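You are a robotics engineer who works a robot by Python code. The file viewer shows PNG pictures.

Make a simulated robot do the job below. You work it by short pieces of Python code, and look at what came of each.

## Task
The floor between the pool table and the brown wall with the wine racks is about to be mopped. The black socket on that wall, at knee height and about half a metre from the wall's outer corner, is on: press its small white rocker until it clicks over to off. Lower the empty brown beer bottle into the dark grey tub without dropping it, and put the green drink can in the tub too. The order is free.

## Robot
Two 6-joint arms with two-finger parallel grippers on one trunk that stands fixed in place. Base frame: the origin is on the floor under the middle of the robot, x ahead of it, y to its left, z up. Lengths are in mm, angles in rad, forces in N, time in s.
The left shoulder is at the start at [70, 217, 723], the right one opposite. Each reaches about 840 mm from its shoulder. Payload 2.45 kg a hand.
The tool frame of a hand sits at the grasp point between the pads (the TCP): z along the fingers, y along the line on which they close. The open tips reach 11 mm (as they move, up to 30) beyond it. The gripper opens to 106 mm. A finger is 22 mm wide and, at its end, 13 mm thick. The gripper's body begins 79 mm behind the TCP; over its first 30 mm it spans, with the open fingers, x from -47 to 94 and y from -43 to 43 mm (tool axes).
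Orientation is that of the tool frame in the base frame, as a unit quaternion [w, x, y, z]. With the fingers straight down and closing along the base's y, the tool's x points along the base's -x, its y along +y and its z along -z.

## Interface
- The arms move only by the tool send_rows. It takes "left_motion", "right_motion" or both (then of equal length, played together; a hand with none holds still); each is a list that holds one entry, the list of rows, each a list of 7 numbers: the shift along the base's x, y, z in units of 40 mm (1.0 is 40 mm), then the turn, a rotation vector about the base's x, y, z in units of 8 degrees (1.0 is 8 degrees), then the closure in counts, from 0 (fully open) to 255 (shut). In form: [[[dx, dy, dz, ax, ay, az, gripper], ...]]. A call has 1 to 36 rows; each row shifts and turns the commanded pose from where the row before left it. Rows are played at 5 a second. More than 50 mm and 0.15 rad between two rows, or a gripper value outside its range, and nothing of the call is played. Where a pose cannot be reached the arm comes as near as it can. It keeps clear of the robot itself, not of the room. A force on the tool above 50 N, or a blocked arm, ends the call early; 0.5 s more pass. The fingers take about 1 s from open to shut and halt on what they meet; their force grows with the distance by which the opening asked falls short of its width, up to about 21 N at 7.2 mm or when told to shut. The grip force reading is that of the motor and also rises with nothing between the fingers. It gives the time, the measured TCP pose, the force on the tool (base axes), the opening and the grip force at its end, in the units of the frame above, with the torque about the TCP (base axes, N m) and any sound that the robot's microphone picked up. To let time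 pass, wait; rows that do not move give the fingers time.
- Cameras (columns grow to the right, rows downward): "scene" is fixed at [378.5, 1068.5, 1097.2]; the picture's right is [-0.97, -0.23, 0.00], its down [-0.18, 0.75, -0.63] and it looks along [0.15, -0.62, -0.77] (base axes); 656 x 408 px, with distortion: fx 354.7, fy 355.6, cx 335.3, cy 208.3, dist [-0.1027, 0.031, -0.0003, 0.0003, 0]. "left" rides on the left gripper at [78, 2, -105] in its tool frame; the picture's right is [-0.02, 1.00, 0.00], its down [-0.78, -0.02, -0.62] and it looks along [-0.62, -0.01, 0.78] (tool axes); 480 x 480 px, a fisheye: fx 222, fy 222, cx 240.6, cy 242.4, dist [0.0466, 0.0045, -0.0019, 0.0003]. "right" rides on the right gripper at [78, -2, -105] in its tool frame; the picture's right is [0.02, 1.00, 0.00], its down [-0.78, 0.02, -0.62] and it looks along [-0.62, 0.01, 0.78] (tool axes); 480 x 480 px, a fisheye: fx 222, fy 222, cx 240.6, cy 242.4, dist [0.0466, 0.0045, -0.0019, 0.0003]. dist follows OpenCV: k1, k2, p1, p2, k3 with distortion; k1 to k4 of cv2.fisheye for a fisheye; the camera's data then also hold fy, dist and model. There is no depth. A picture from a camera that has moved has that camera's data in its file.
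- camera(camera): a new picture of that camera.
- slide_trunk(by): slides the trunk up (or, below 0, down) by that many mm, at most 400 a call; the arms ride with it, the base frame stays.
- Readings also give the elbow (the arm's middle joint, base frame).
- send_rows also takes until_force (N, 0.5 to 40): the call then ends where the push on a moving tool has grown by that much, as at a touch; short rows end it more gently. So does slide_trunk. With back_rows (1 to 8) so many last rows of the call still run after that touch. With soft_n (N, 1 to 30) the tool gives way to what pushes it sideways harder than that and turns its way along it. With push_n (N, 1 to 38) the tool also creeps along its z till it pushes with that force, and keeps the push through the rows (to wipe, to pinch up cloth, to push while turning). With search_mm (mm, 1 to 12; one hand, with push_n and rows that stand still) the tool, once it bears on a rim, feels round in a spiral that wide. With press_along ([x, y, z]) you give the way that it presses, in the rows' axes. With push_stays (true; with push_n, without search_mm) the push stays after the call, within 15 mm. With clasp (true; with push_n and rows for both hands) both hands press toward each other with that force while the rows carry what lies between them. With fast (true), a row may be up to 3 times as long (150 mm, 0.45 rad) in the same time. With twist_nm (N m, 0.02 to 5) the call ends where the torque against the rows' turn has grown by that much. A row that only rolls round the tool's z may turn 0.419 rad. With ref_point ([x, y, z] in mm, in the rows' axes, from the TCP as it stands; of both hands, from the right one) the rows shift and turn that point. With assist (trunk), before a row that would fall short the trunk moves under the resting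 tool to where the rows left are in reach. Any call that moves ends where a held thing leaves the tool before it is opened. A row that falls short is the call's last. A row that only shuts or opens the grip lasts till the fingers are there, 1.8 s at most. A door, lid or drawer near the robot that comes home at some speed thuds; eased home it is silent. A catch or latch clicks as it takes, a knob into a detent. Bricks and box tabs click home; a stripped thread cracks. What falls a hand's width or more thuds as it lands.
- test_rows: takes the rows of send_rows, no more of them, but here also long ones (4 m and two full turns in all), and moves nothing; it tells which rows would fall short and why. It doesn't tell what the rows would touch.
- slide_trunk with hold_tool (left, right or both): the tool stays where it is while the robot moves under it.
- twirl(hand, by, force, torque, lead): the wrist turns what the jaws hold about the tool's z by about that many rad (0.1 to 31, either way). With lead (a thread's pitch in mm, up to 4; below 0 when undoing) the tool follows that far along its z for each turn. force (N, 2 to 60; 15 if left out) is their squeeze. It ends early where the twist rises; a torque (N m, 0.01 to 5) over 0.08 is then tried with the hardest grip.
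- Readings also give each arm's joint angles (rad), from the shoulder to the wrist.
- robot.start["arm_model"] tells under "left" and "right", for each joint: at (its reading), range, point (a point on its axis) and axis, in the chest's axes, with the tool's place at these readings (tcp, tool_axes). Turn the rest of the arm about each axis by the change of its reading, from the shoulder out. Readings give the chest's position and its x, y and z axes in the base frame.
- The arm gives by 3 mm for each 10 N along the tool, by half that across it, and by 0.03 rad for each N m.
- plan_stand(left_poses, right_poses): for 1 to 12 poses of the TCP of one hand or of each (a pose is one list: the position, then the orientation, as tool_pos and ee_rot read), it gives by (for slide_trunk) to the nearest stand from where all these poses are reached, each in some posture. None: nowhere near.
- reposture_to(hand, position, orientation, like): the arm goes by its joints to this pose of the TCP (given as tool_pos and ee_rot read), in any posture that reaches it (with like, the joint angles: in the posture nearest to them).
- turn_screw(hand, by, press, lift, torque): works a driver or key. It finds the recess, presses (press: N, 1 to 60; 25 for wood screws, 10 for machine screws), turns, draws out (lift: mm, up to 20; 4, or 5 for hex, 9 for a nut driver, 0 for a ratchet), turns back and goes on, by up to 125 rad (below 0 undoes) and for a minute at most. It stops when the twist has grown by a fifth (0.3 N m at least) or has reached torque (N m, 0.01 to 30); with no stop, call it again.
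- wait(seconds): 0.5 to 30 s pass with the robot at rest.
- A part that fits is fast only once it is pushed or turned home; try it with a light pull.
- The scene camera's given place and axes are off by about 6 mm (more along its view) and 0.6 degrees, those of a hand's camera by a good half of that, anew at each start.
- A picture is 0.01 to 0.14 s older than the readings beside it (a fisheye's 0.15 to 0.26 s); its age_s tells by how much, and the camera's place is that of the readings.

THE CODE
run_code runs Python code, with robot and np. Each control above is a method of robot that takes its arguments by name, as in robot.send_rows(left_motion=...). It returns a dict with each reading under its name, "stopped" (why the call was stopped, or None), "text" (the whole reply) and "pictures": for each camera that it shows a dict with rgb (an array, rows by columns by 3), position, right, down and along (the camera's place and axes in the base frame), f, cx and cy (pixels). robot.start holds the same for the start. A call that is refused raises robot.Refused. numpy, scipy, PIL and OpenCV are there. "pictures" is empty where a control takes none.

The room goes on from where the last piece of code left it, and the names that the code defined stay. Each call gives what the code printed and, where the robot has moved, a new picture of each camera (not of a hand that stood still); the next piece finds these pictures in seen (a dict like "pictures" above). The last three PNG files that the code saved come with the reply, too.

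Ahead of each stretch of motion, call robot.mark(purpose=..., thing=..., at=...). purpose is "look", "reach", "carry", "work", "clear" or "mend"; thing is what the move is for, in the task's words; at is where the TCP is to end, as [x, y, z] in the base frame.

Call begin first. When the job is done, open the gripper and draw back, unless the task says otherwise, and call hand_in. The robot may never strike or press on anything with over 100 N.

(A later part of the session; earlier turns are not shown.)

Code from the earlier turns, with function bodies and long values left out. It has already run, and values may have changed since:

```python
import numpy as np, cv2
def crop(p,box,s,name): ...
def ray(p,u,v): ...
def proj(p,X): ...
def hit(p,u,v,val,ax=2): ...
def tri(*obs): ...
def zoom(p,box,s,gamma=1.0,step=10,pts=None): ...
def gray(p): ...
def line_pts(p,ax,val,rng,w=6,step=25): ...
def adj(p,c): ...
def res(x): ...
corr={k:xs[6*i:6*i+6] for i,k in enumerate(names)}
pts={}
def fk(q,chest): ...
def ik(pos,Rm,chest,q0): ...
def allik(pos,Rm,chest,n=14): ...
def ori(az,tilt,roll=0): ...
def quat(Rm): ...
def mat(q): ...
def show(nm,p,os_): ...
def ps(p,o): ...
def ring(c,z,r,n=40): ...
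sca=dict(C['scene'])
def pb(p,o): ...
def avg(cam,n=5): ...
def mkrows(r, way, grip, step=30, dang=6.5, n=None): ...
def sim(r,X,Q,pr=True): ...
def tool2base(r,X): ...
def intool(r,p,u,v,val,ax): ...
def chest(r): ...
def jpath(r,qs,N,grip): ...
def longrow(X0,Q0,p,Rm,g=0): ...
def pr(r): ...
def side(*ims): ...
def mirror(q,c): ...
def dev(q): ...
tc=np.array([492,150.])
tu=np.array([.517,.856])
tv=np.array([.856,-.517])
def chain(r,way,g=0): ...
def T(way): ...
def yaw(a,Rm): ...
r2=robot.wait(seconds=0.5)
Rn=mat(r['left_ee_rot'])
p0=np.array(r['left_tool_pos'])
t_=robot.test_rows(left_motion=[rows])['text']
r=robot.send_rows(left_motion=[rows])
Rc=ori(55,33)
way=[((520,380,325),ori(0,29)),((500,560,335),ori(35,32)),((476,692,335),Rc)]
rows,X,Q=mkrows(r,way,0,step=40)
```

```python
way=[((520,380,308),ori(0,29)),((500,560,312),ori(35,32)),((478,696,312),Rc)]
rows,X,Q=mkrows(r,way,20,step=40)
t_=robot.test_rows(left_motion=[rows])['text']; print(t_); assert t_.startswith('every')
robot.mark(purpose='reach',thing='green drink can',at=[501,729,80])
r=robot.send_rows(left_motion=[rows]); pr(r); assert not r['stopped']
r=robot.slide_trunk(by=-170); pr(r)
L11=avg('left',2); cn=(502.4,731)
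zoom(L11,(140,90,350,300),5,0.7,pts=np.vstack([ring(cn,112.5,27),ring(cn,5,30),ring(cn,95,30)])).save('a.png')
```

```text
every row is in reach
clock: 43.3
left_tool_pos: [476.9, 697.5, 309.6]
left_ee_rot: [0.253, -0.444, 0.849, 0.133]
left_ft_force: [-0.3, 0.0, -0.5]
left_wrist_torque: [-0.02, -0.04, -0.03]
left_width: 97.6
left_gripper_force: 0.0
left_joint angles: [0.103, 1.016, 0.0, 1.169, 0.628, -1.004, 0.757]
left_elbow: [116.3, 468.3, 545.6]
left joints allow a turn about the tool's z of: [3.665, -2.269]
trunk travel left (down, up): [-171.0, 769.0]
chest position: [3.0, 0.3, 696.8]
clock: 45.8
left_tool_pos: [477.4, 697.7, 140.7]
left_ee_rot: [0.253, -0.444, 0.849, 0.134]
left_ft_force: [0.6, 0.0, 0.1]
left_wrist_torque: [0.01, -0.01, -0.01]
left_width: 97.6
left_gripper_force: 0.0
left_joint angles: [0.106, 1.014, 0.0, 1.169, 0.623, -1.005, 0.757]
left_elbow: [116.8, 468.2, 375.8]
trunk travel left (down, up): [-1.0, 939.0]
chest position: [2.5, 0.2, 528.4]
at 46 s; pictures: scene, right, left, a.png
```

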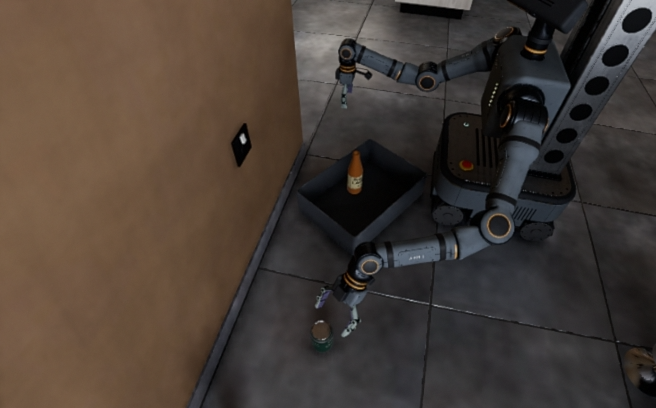

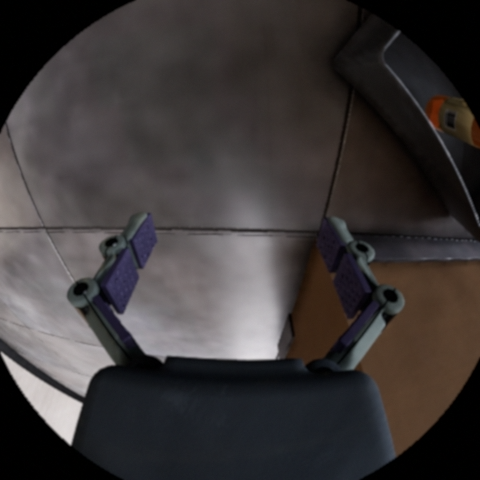

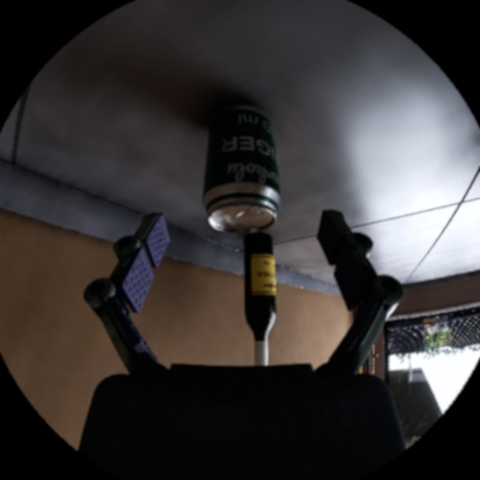

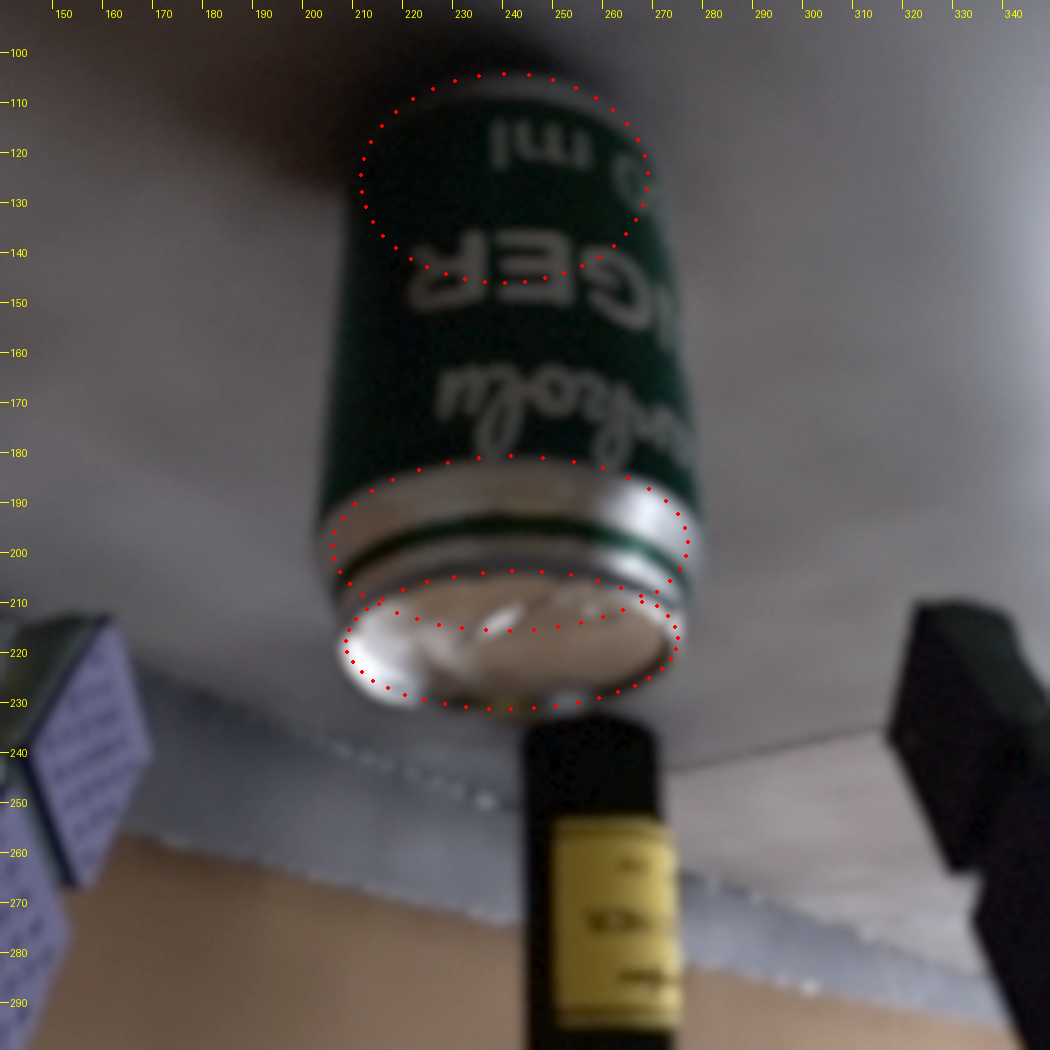

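```python
pg=np.array([502.4,731,77])-5*Rc[:,2]
rows,X,Q=mkrows(r,[(pg,Rc)],20,step=15)
rows+=[[0,0,0,0,0,0,g] for g in (35,65,90,105,116,116,116)]
t_=robot.test_rows(left_motion=[rows])['text']; print(t_); assert t_.startswith('every')
robot.mark(purpose='reach',thing='green drink can',at=pg.tolist())
r=robot.send_rows(left_motion=[rows]); pr(r)
```

```text
every row is in reach
clock: 50.4
left_tool_pos: [500.6, 728.1, 80.6]
left_ee_rot: [0.254, -0.443, 0.849, 0.132]
left_ft_force: [0.5, -0.3, 1.6]
left_mean force: [0.06, -0.38, 1.42]
left_wrist_torque: [-0.03, -0.07, 0.04]
left_width: 64.4
left_gripper_force: 13.0
left_joint angles: [0.499, 0.796, 0.0, 0.607, 0.463, -0.791, 0.435]
left_elbow: [195.0, 428.2, 361.9]
left joints allow a turn about the tool's z of: [3.316, -2.443]
trunk travel left (down, up): [-1.0, 939.0]
chest position: [2.5, 0.0, 528.7]
at 50 s; pictures: scene, left
```

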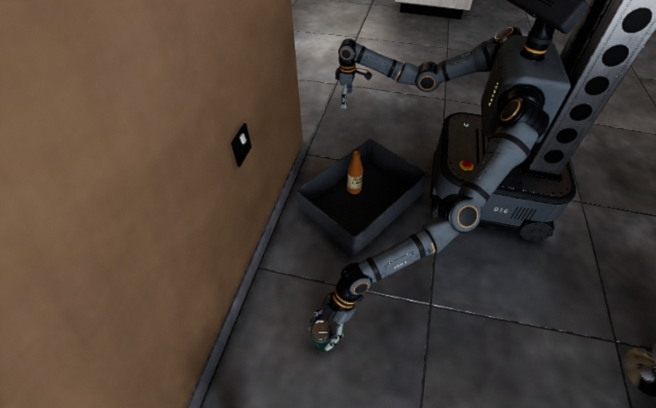

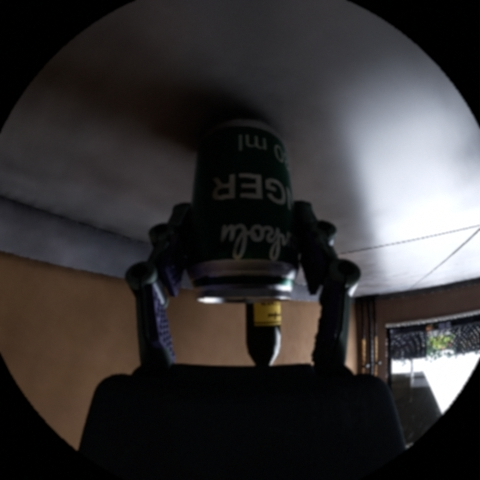

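```python
L12=adj(seen['left'],corr['left'])
robot.mark(purpose='carry',thing='green drink can',at=[501,728,250])
r=robot.slide_trunk(by=170); pr(r)
L13=avg('left',2)
side(zoom(L12,(170,100,320,320),4,0.6),zoom(L13,(170,100,320,320),4,0.6)).save('a.png')
Rn=mat(r['left_ee_rot'])
way=[((508,520,252),yaw(-10,Rn)),((522,340,248),yaw(-16,Rn)),((532,274,205),yaw(-18,Rn)),((534,260,105),yaw(-18,Rn))]
rows,X,Q=mkrows(r,way,116,step=28); sim(r,X,Q)
print(robot.test_rows(left_motion=[rows+[[0,0,-.7,0,0,0,116]]])['text'])
bt=np.array([531,97.])
for x,q in zip(X,Q):
    cam=x+q.apply([78,2,-105]); cc=x+q.apply([0,0,5])
    print('can u,v,bottom',np.round([(cc[:2]-tc)@tu,(cc[:2]-tc)@tv,x[2]-81]),'cam u,v,z',np.round([(cam[:2]-tc)@tu,(cam[:2]-tc)@tv,cam[2]]),'cam-bottle',round(np.linalg.norm(cam[:2]-bt)))
```

```text
clock: 53.1
left_tool_pos: [499.7, 727.4, 249.8]
left_ee_rot: [0.253, -0.442, 0.85, 0.132]
left_ft_force: [-0.1, -0.3, -0.2]
left_wrist_torque: [-0.01, -0.02, -0.02]
left_width: 64.0
left_gripper_force: 12.2
left_joint angles: [0.492, 0.798, 0.0, 0.62, 0.461, -0.798, 0.442]
left_elbow: [193.9, 432.5, 528.0]
trunk travel left (down, up): [-171.0, 769.0]
chest position: [2.4, 0.8, 698.3]
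[500. 727. 250.] [ 0.47  0.8   0.64  0.47 -0.8   0.45] 0.0 [194. 432. 526.]
[500. 718. 250.] [ 0.42  0.8   0.72  0.47 -0.83  0.49] 0.0 [184. 433. 520.]
[500. 700. 250.] [ 0.33  0.81  0.85  0.47 -0.87  0.56] 0.0 [167. 434. 513.]
[501. 673. 251.] [ 0.23  0.82  1.01  0.46 -0.92  0.65] 0.0 [148. 435. 505.]
[502. 646. 251.] [ 0.15  0.82  1.13  0.44 -0.96  0.72] 0.0 [134. 435. 500.]
[503. 619. 252.] [ 0.1   0.8   1.24  0.41 -0.99  0.77] 0.0 [123. 433. 494.]
[504. 592. 252.] [ 0.06  0.79  1.33  0.38 -1.03  0.81] 0.0 [116. 429. 488.]
[506. 565. 252.] [ 0.03  0.76  1.41  0.34 -1.07  0.84] 0.0 [110. 423. 481.]
[507. 538. 252.] [ 0.01  0.72  1.48  0.3  -1.11  0.85] 0.0 [105. 414. 473.]
[508. 511. 252.] [-0.    0.67  1.54  0.24 -1.14  0.86] 0.0 [103. 403. 464.]
[510. 483. 252.] [-0.01  0.61  1.59  0.18 -1.19  0.86] 0.0 [102. 389. 453.]
[512. 456. 252.] [-0.01  0.54  1.64  0.12 -1.22  0.85] 0.0 [101. 371. 441.]
[514. 428. 251.] [-0.    0.46  1.67  0.04 -1.25  0.83] 0.0 [102. 350. 430.]
[516. 400. 250.] [ 0.    0.37  1.7  -0.03 -1.28  0.8 ] 0.0 [103. 327. 420.]
[519. 374. 250.] [ 0.01  0.29  1.72 -0.11 -1.29  0.77] 0.0 [105. 302. 411.]
[521. 348. 248.] [ 0.01  0.2   1.73 -0.18 -1.3   0.74] 0.0 [107. 277. 405.]
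[524. 323. 244.] [ 0.02  0.11  1.72 -0.26 -1.29  0.71] 0.0 [109. 250. 401.]
[528. 296. 229.] [ 0.03  0.01  1.67 -0.35 -1.24  0.7 ] 0.0 [111. 223. 400.]
[532. 276. 210.] [ 0.03 -0.04  1.6  -0.41 -1.18  0.71] 0.0 [113. 206. 400.]
[533. 269. 190.] [ 0.04 -0.06  1.53 -0.43 -1.12  0.73] 0.0 [115. 201. 401.]
[533. 264. 166.] [ 0.06 -0.07  1.43 -0.46 -1.05  0.77] 0.0 [120. 198. 402.]
[534. 261. 137.] [ 0.08 -0.07  1.32 -0.49 -0.97  0.83] 0.0 [127. 197. 403.]
[534. 260. 116.] [ 0.1  -0.07  1.22 -0.52 -0.9   0.87] 0.0 [134. 198. 404.]
[534. 260. 105.] [ 0.12 -0.07  1.16 -0.53 -0.87  0.9 ] 0.0 [138. 199. 405.]
every row is in reach
can u,v,bottom [ 501. -292.  169.] cam u,v,z [ 376. -302.  295.] cam-bottle 541
can u,v,bottom [ 493. -287.  169.] cam u,v,z [ 368. -298.  295.] cam-bottle 533
can u,v,bottom [ 478. -277.  169.] cam u,v,z [ 353. -290.  296.] cam-bottle 516
can u,v,bottom [ 455. -262.  170.] cam u,v,z [ 331. -279.  296.] cam-bottle 492
can u,v,bottom [ 433. -248.  170.] cam u,v,z [ 309. -267.  297.] cam-bottle 468
can u,v,bottom [ 410. -233.  171.] cam u,v,z [ 286. -254.  297.] cam-bottle 443
can u,v,bottom [ 388. -217.  171.] cam u,v,z [ 264. -242.  297.] cam-bottle 419
can u,v,bottom [ 365. -202.  171.] cam u,v,z [ 243. -230.  297.] cam-bottle 395
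can u,v,bottom [ 343. -187.  171.] cam u,v,z [ 221. -217.  297.] cam-bottle 371
can u,v,bottom [ 320. -172.  171.] cam u,v,z [ 199. -205.  297.] cam-bottle 347
can u,v,bottom [ 297. -156.  171.] cam u,v,z [ 177. -191.  297.] cam-bottle 323
can u,v,bottom [ 274. -140.  171.] cam u,v,z [ 154. -177.  297.] cam-bottle 298
can u,v,bottom [ 252. -124.  170.] cam u,v,z [ 132. -162.  296.] cam-bottle 273
can u,v,bottom [ 229. -108.  169.] cam u,v,z [ 111. -148.  296.] cam-bottle 249
can u,v,bottom [208. -92. 169.] cam u,v,z [  90. -134.  295.] cam-bottle 226
can u,v,bottom [187. -77. 167.] cam u,v,z [  70. -121.  294.] cam-bottle 205
can u,v,bottom [167. -61. 163.] cam u,v,z [  50. -106.  289.] cam-bottle 183
can u,v,bottom [146. -43. 148.] cam u,v,z [ 30. -90. 275.] cam-bottle 160
can u,v,bottom [131. -30. 129.] cam u,v,z [ 15. -79. 255.] cam-bottle 145
can u,v,bottom [126. -26. 109.] cam u,v,z [ 10. -75. 235.] cam-bottle 140
can u,v,bottom [122. -23.  85.] cam u,v,z [  6. -71. 211.] cam-bottle 136
can u,v,bottom [119. -21.  56.] cam u,v,z [  4. -69. 182.] cam-bottle 133
can u,v,bottom [119. -20.  35.] cam u,v,z [  3. -69. 161.] cam-bottle 132
can u,v,bottom [118. -20.  24.] cam u,v,z [  3. -69. 150.] cam-bottle 132
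at 53 s; pictures: scene, right, left, a.png
```

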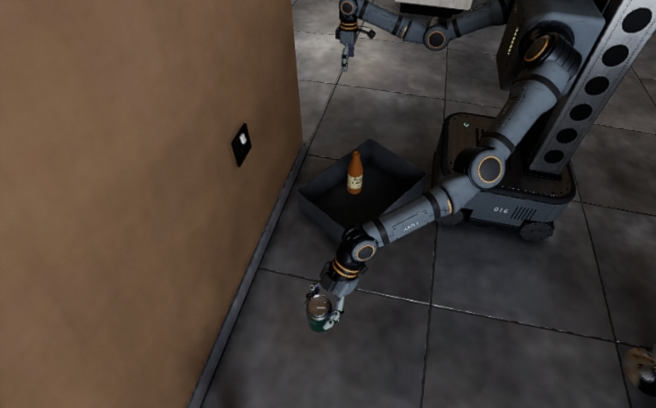

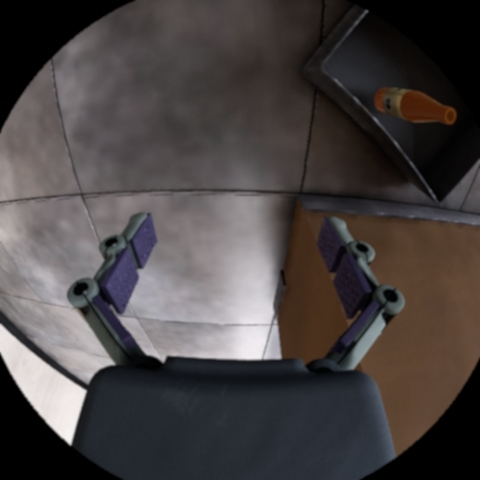

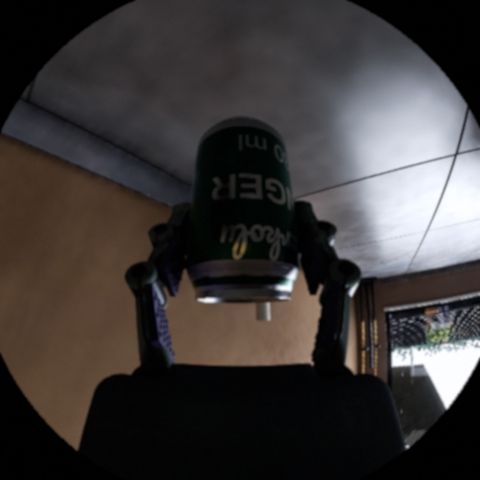

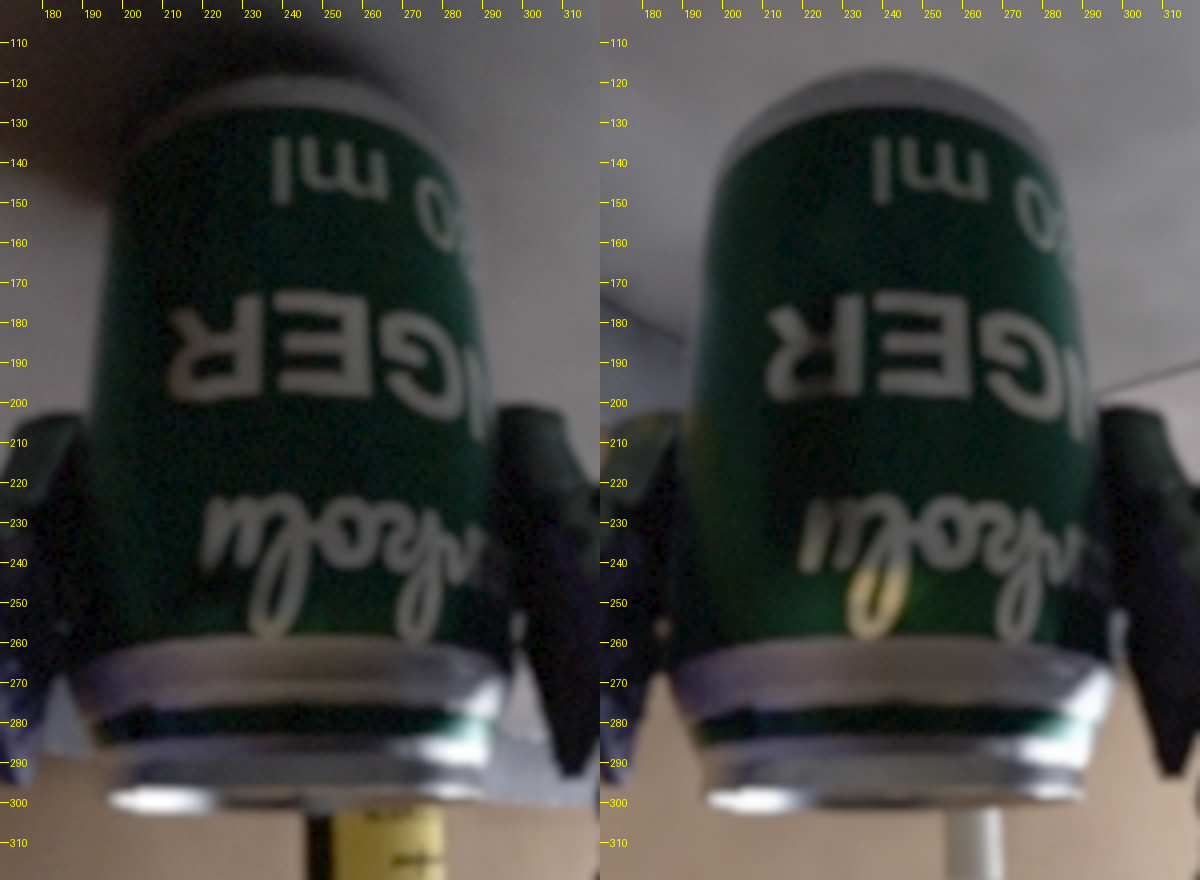

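```python
robot.mark(purpose='carry',thing='green drink can',at=[534,260,85])
r=robot.send_rows(left_motion=[rows]); pr(r); assert not r['stopped']
dz=r['left_tool_pos'][2]-93
rows=[[0,0,-dz/4/40,0,0,0,116]]*4+[[0,0,-1.4/40,0,0,0,116]]*10
r=robot.send_rows(left_motion=[rows],until_force=3); pr(r)
zoom(avg('scene',2),(285,100,445,265),6,0.55).save('b.png')
```

```text
clock: 58.2
left_tool_pos: [533.6, 262.3, 105.1]
left_ee_rot: [0.268, -0.303, 0.91, 0.089]
left_ft_force: [-0.9, -0.2, -0.2]
left_wrist_torque: [0.03, 0.05, 0.0]
left_width: 64.0
left_gripper_force: 13.0
left_joint angles: [0.126, -0.054, 0.0, 1.162, -0.51, -0.869, 0.888]
left_elbow: [136.5, 200.8, 409.9]
left joints allow a turn about the tool's z of: [3.84, -2.094]
trunk travel left (down, up): [-171.0, 769.0]
chest position: [1.7, 0.3, 699.0]
clock: 61.3
left_tool_pos: [534.3, 260.4, 85.7]
left_ee_rot: [0.269, -0.303, 0.91, 0.089]
left_ft_force: [0.3, 0.3, 0.4]
left_wrist_torque: [0.04, -0.03, -0.04]
left_width: 64.0
left_gripper_force: 12.3
left_joint angles: [0.161, -0.054, 0.0, 1.052, -0.545, -0.805, 0.941]
left_elbow: [146.0, 201.6, 412.2]
left joints allow a turn about the tool's z of: [3.84, -1.92]
trunk travel left (down, up): [-171.0, 769.0]
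chest position: [1.7, 0.3, 698.9]
stopped in row 13 (left hand): the force on the tool changed by as much as was asked; the commanded pose now lies on the row's line, as far along as the tool got
at 61 s; pictures: scene, left, b.png
```

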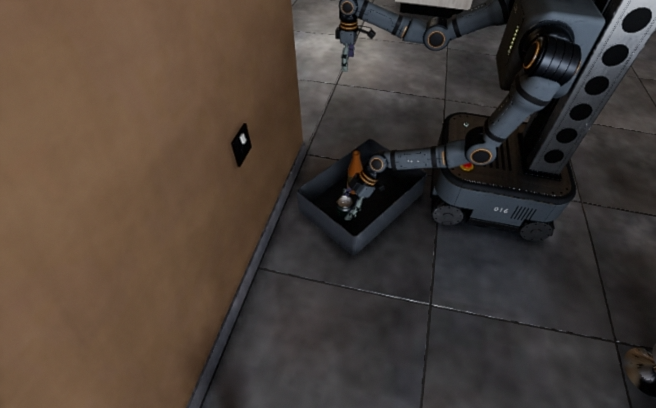

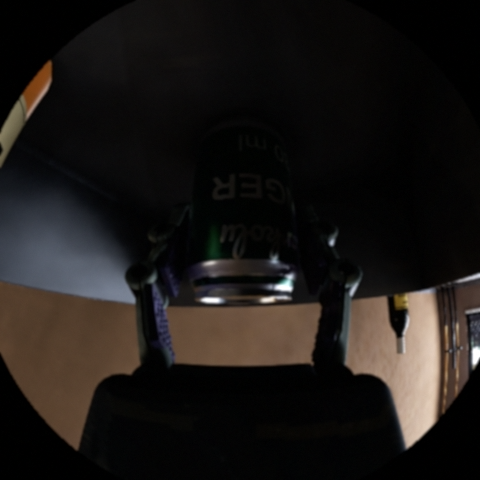

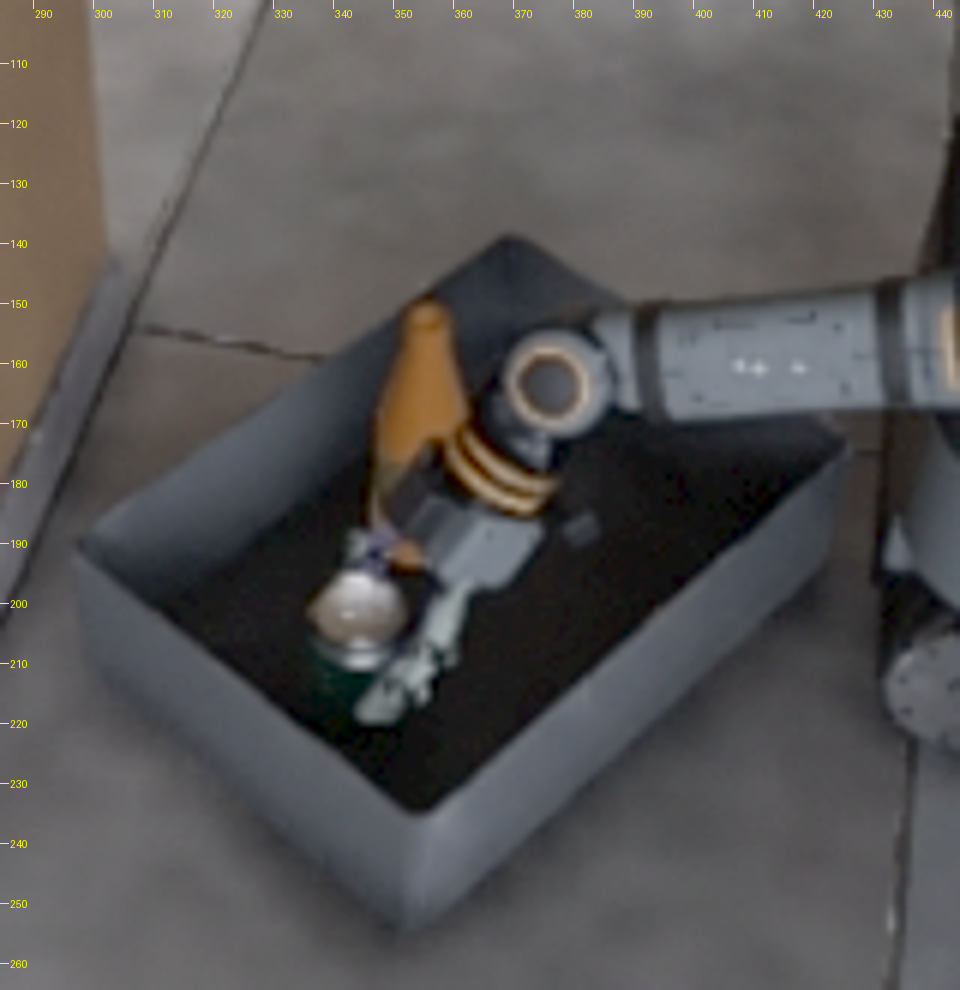

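```python
Rn=mat(r['left_ee_rot']); p0=np.array(r['left_tool_pos'])
way=[(p0+[-4,-3,75],Rn),((520,290,255),yaw(-7,Rn)),((505,370,345),yaw(-20,Rn))]
rows,X,Q=mkrows(r,way,lambda t:35 if t<.5 else 0,step=30); sim(r,X,Q)
rows=[[0,0,0,0,0,0,g] for g in (90,60,35,35)]+rows
t_=robot.test_rows(left_motion=[rows])['text']; print(t_); assert t_.startswith('every')
robot.mark(purpose='clear',thing='green drink can',at=[505,370,345])
r=robot.send_rows(left_motion=[rows]); pr(r)
Sf=avg('scene',4); Rf=avg('right',2); Lf=avg('left',2)
side(zoom(sca,(228,120,256,152),16,1.0,step=4),zoom(Sf,(228,120,256,152),16,1.0,step=4)).save('a.png')
zoom(Rf,(285,0,480,220),4,0.55,pts=[pts[k] for k in 'ABCD']).save('b.png')
zoom(Lf,(0,0,480,480),2,0.55,step=50,pts=[pts[k] for k in 'ABCD']+[(683,1052,0)]).save('c.png')
```

```text
[534. 260.  86.] [ 0.16 -0.06  1.05 -0.55 -0.81  0.94] 0.0 [148. 200. 408.]
[534. 259.  96.] [ 0.14 -0.06  1.11 -0.53 -0.84  0.92] 0.0 [143. 199. 407.]
[533. 258. 116.] [ 0.1  -0.07  1.22 -0.51 -0.9   0.87] 0.0 [133. 197. 405.]
[531. 257. 145.] [ 0.07 -0.08  1.36 -0.49 -0.99  0.81] 0.0 [122. 194. 403.]
[529. 258. 174.] [ 0.04 -0.08  1.48 -0.45 -1.07  0.74] 0.0 [113. 194. 402.]
[526. 266. 203.] [ 0.01 -0.05  1.61 -0.39 -1.14  0.65] 0.0 [105. 201. 400.]
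[523. 278. 231.] [-0.01 -0.01  1.71 -0.31 -1.22  0.59] 0.0 [ 99. 216. 399.]
[520. 291. 257.] [-0.02  0.06  1.81 -0.23 -1.29  0.54] 0.0 [ 96. 236. 400.]
[516. 306. 281.] [-0.03  0.16  1.88 -0.11 -1.34  0.5 ] 0.0 [ 93. 265. 403.]
[513. 325. 304.] [-0.04  0.3   1.95  0.04 -1.38  0.5 ] 0.0 [ 90. 305. 412.]
[509. 346. 325.] [-0.06  0.48  1.99  0.21 -1.39  0.53] 0.0 [ 87. 354. 431.]
[506. 362. 339.] [-0.08  0.62  2.01  0.34 -1.37  0.56] 0.0 [ 84. 390. 453.]
[505. 370. 345.] [-0.09  0.69  2.02  0.41 -1.34  0.58] 0.0 [ 82. 408. 467.]
every row is in reach
clock: 65.9
left_tool_pos: [505.3, 366.8, 343.3]
left_ee_rot: [0.281, -0.141, 0.948, 0.042]
left_ft_force: [0.4, -0.6, -0.8]
left_wrist_torque: [0.01, -0.02, -0.02]
left_width: 106.2
left_gripper_force: 0.1
left_joint angles: [-0.084, 0.677, 0.0, 2.021, 0.389, -1.346, 0.576]
left_elbow: [78.3, 403.5, 467.2]
left joints allow a turn about the tool's z of: [3.491, -2.443]
trunk travel left (down, up): [-171.0, 769.0]
chest position: [1.6, 0.8, 698.9]
at 66 s; pictures: scene, left, a.png, b.png, c.png
```

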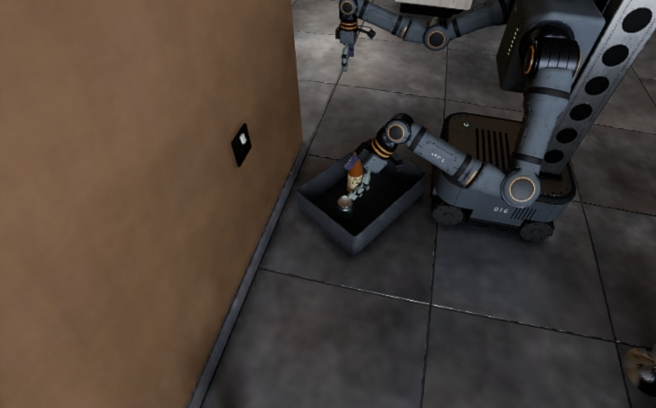

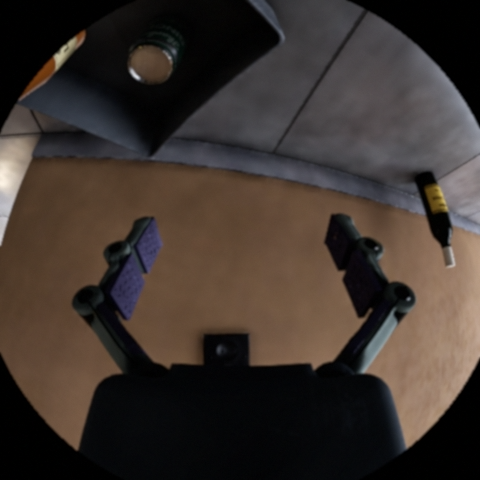

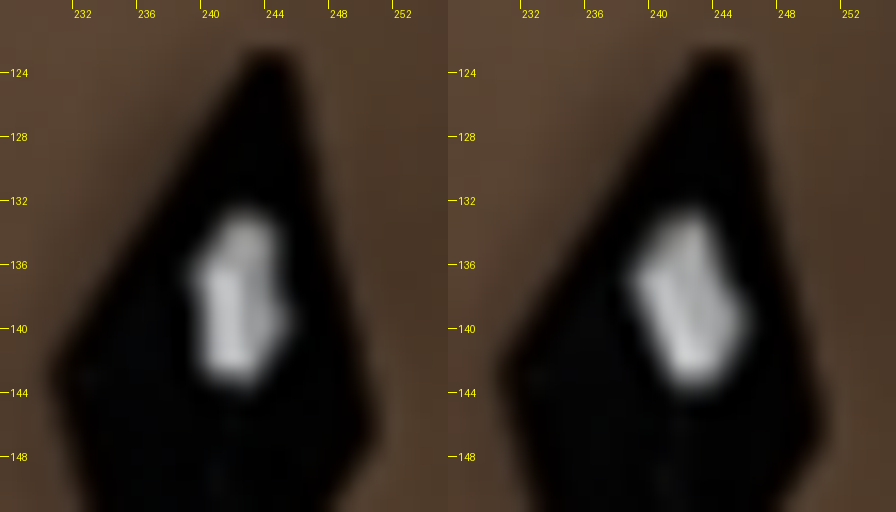

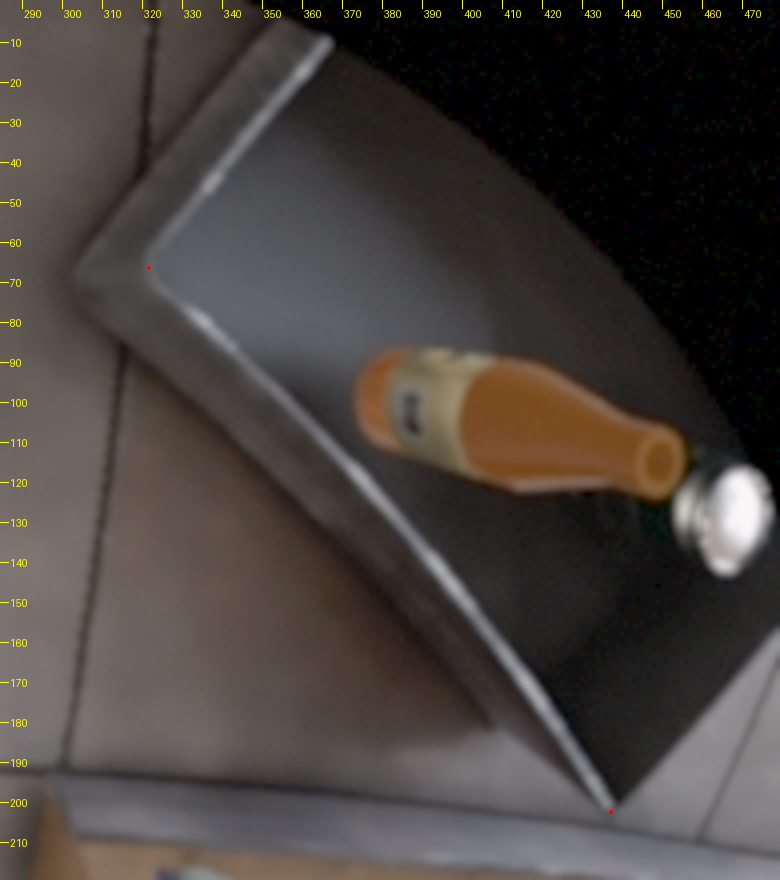

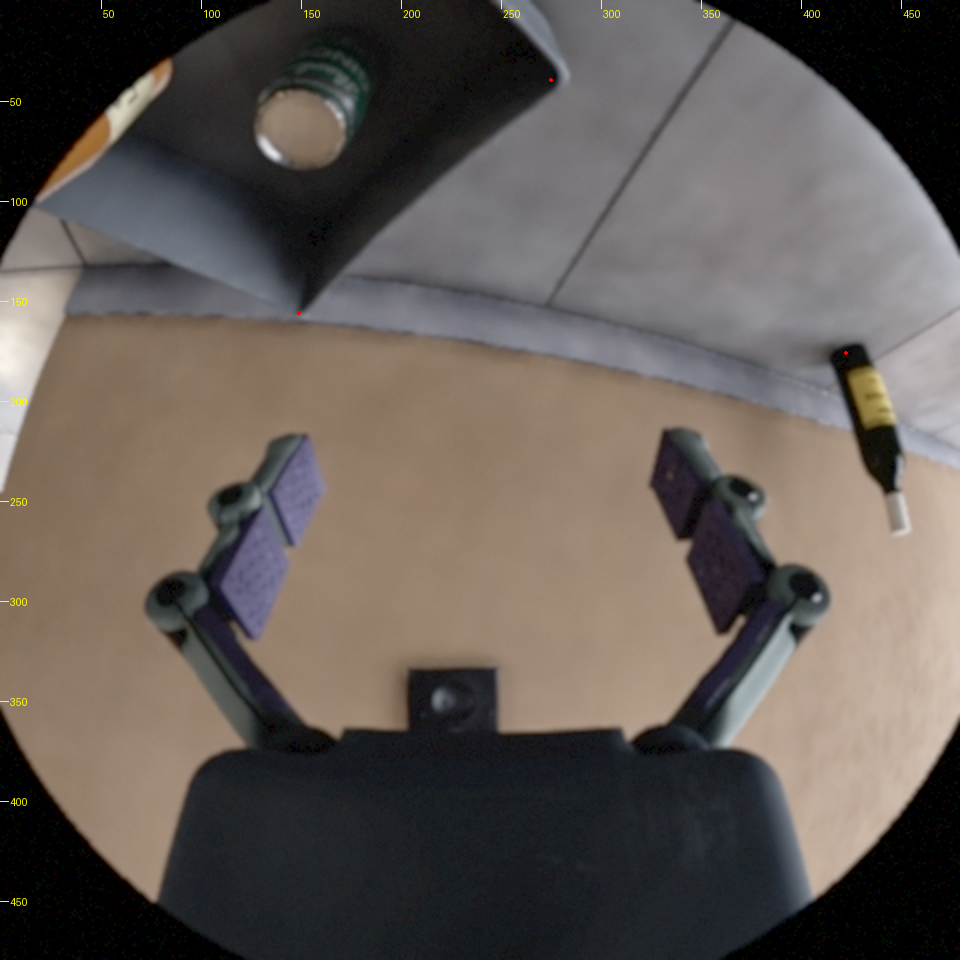

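Request:
hand_in()

```text
Handed in.
```

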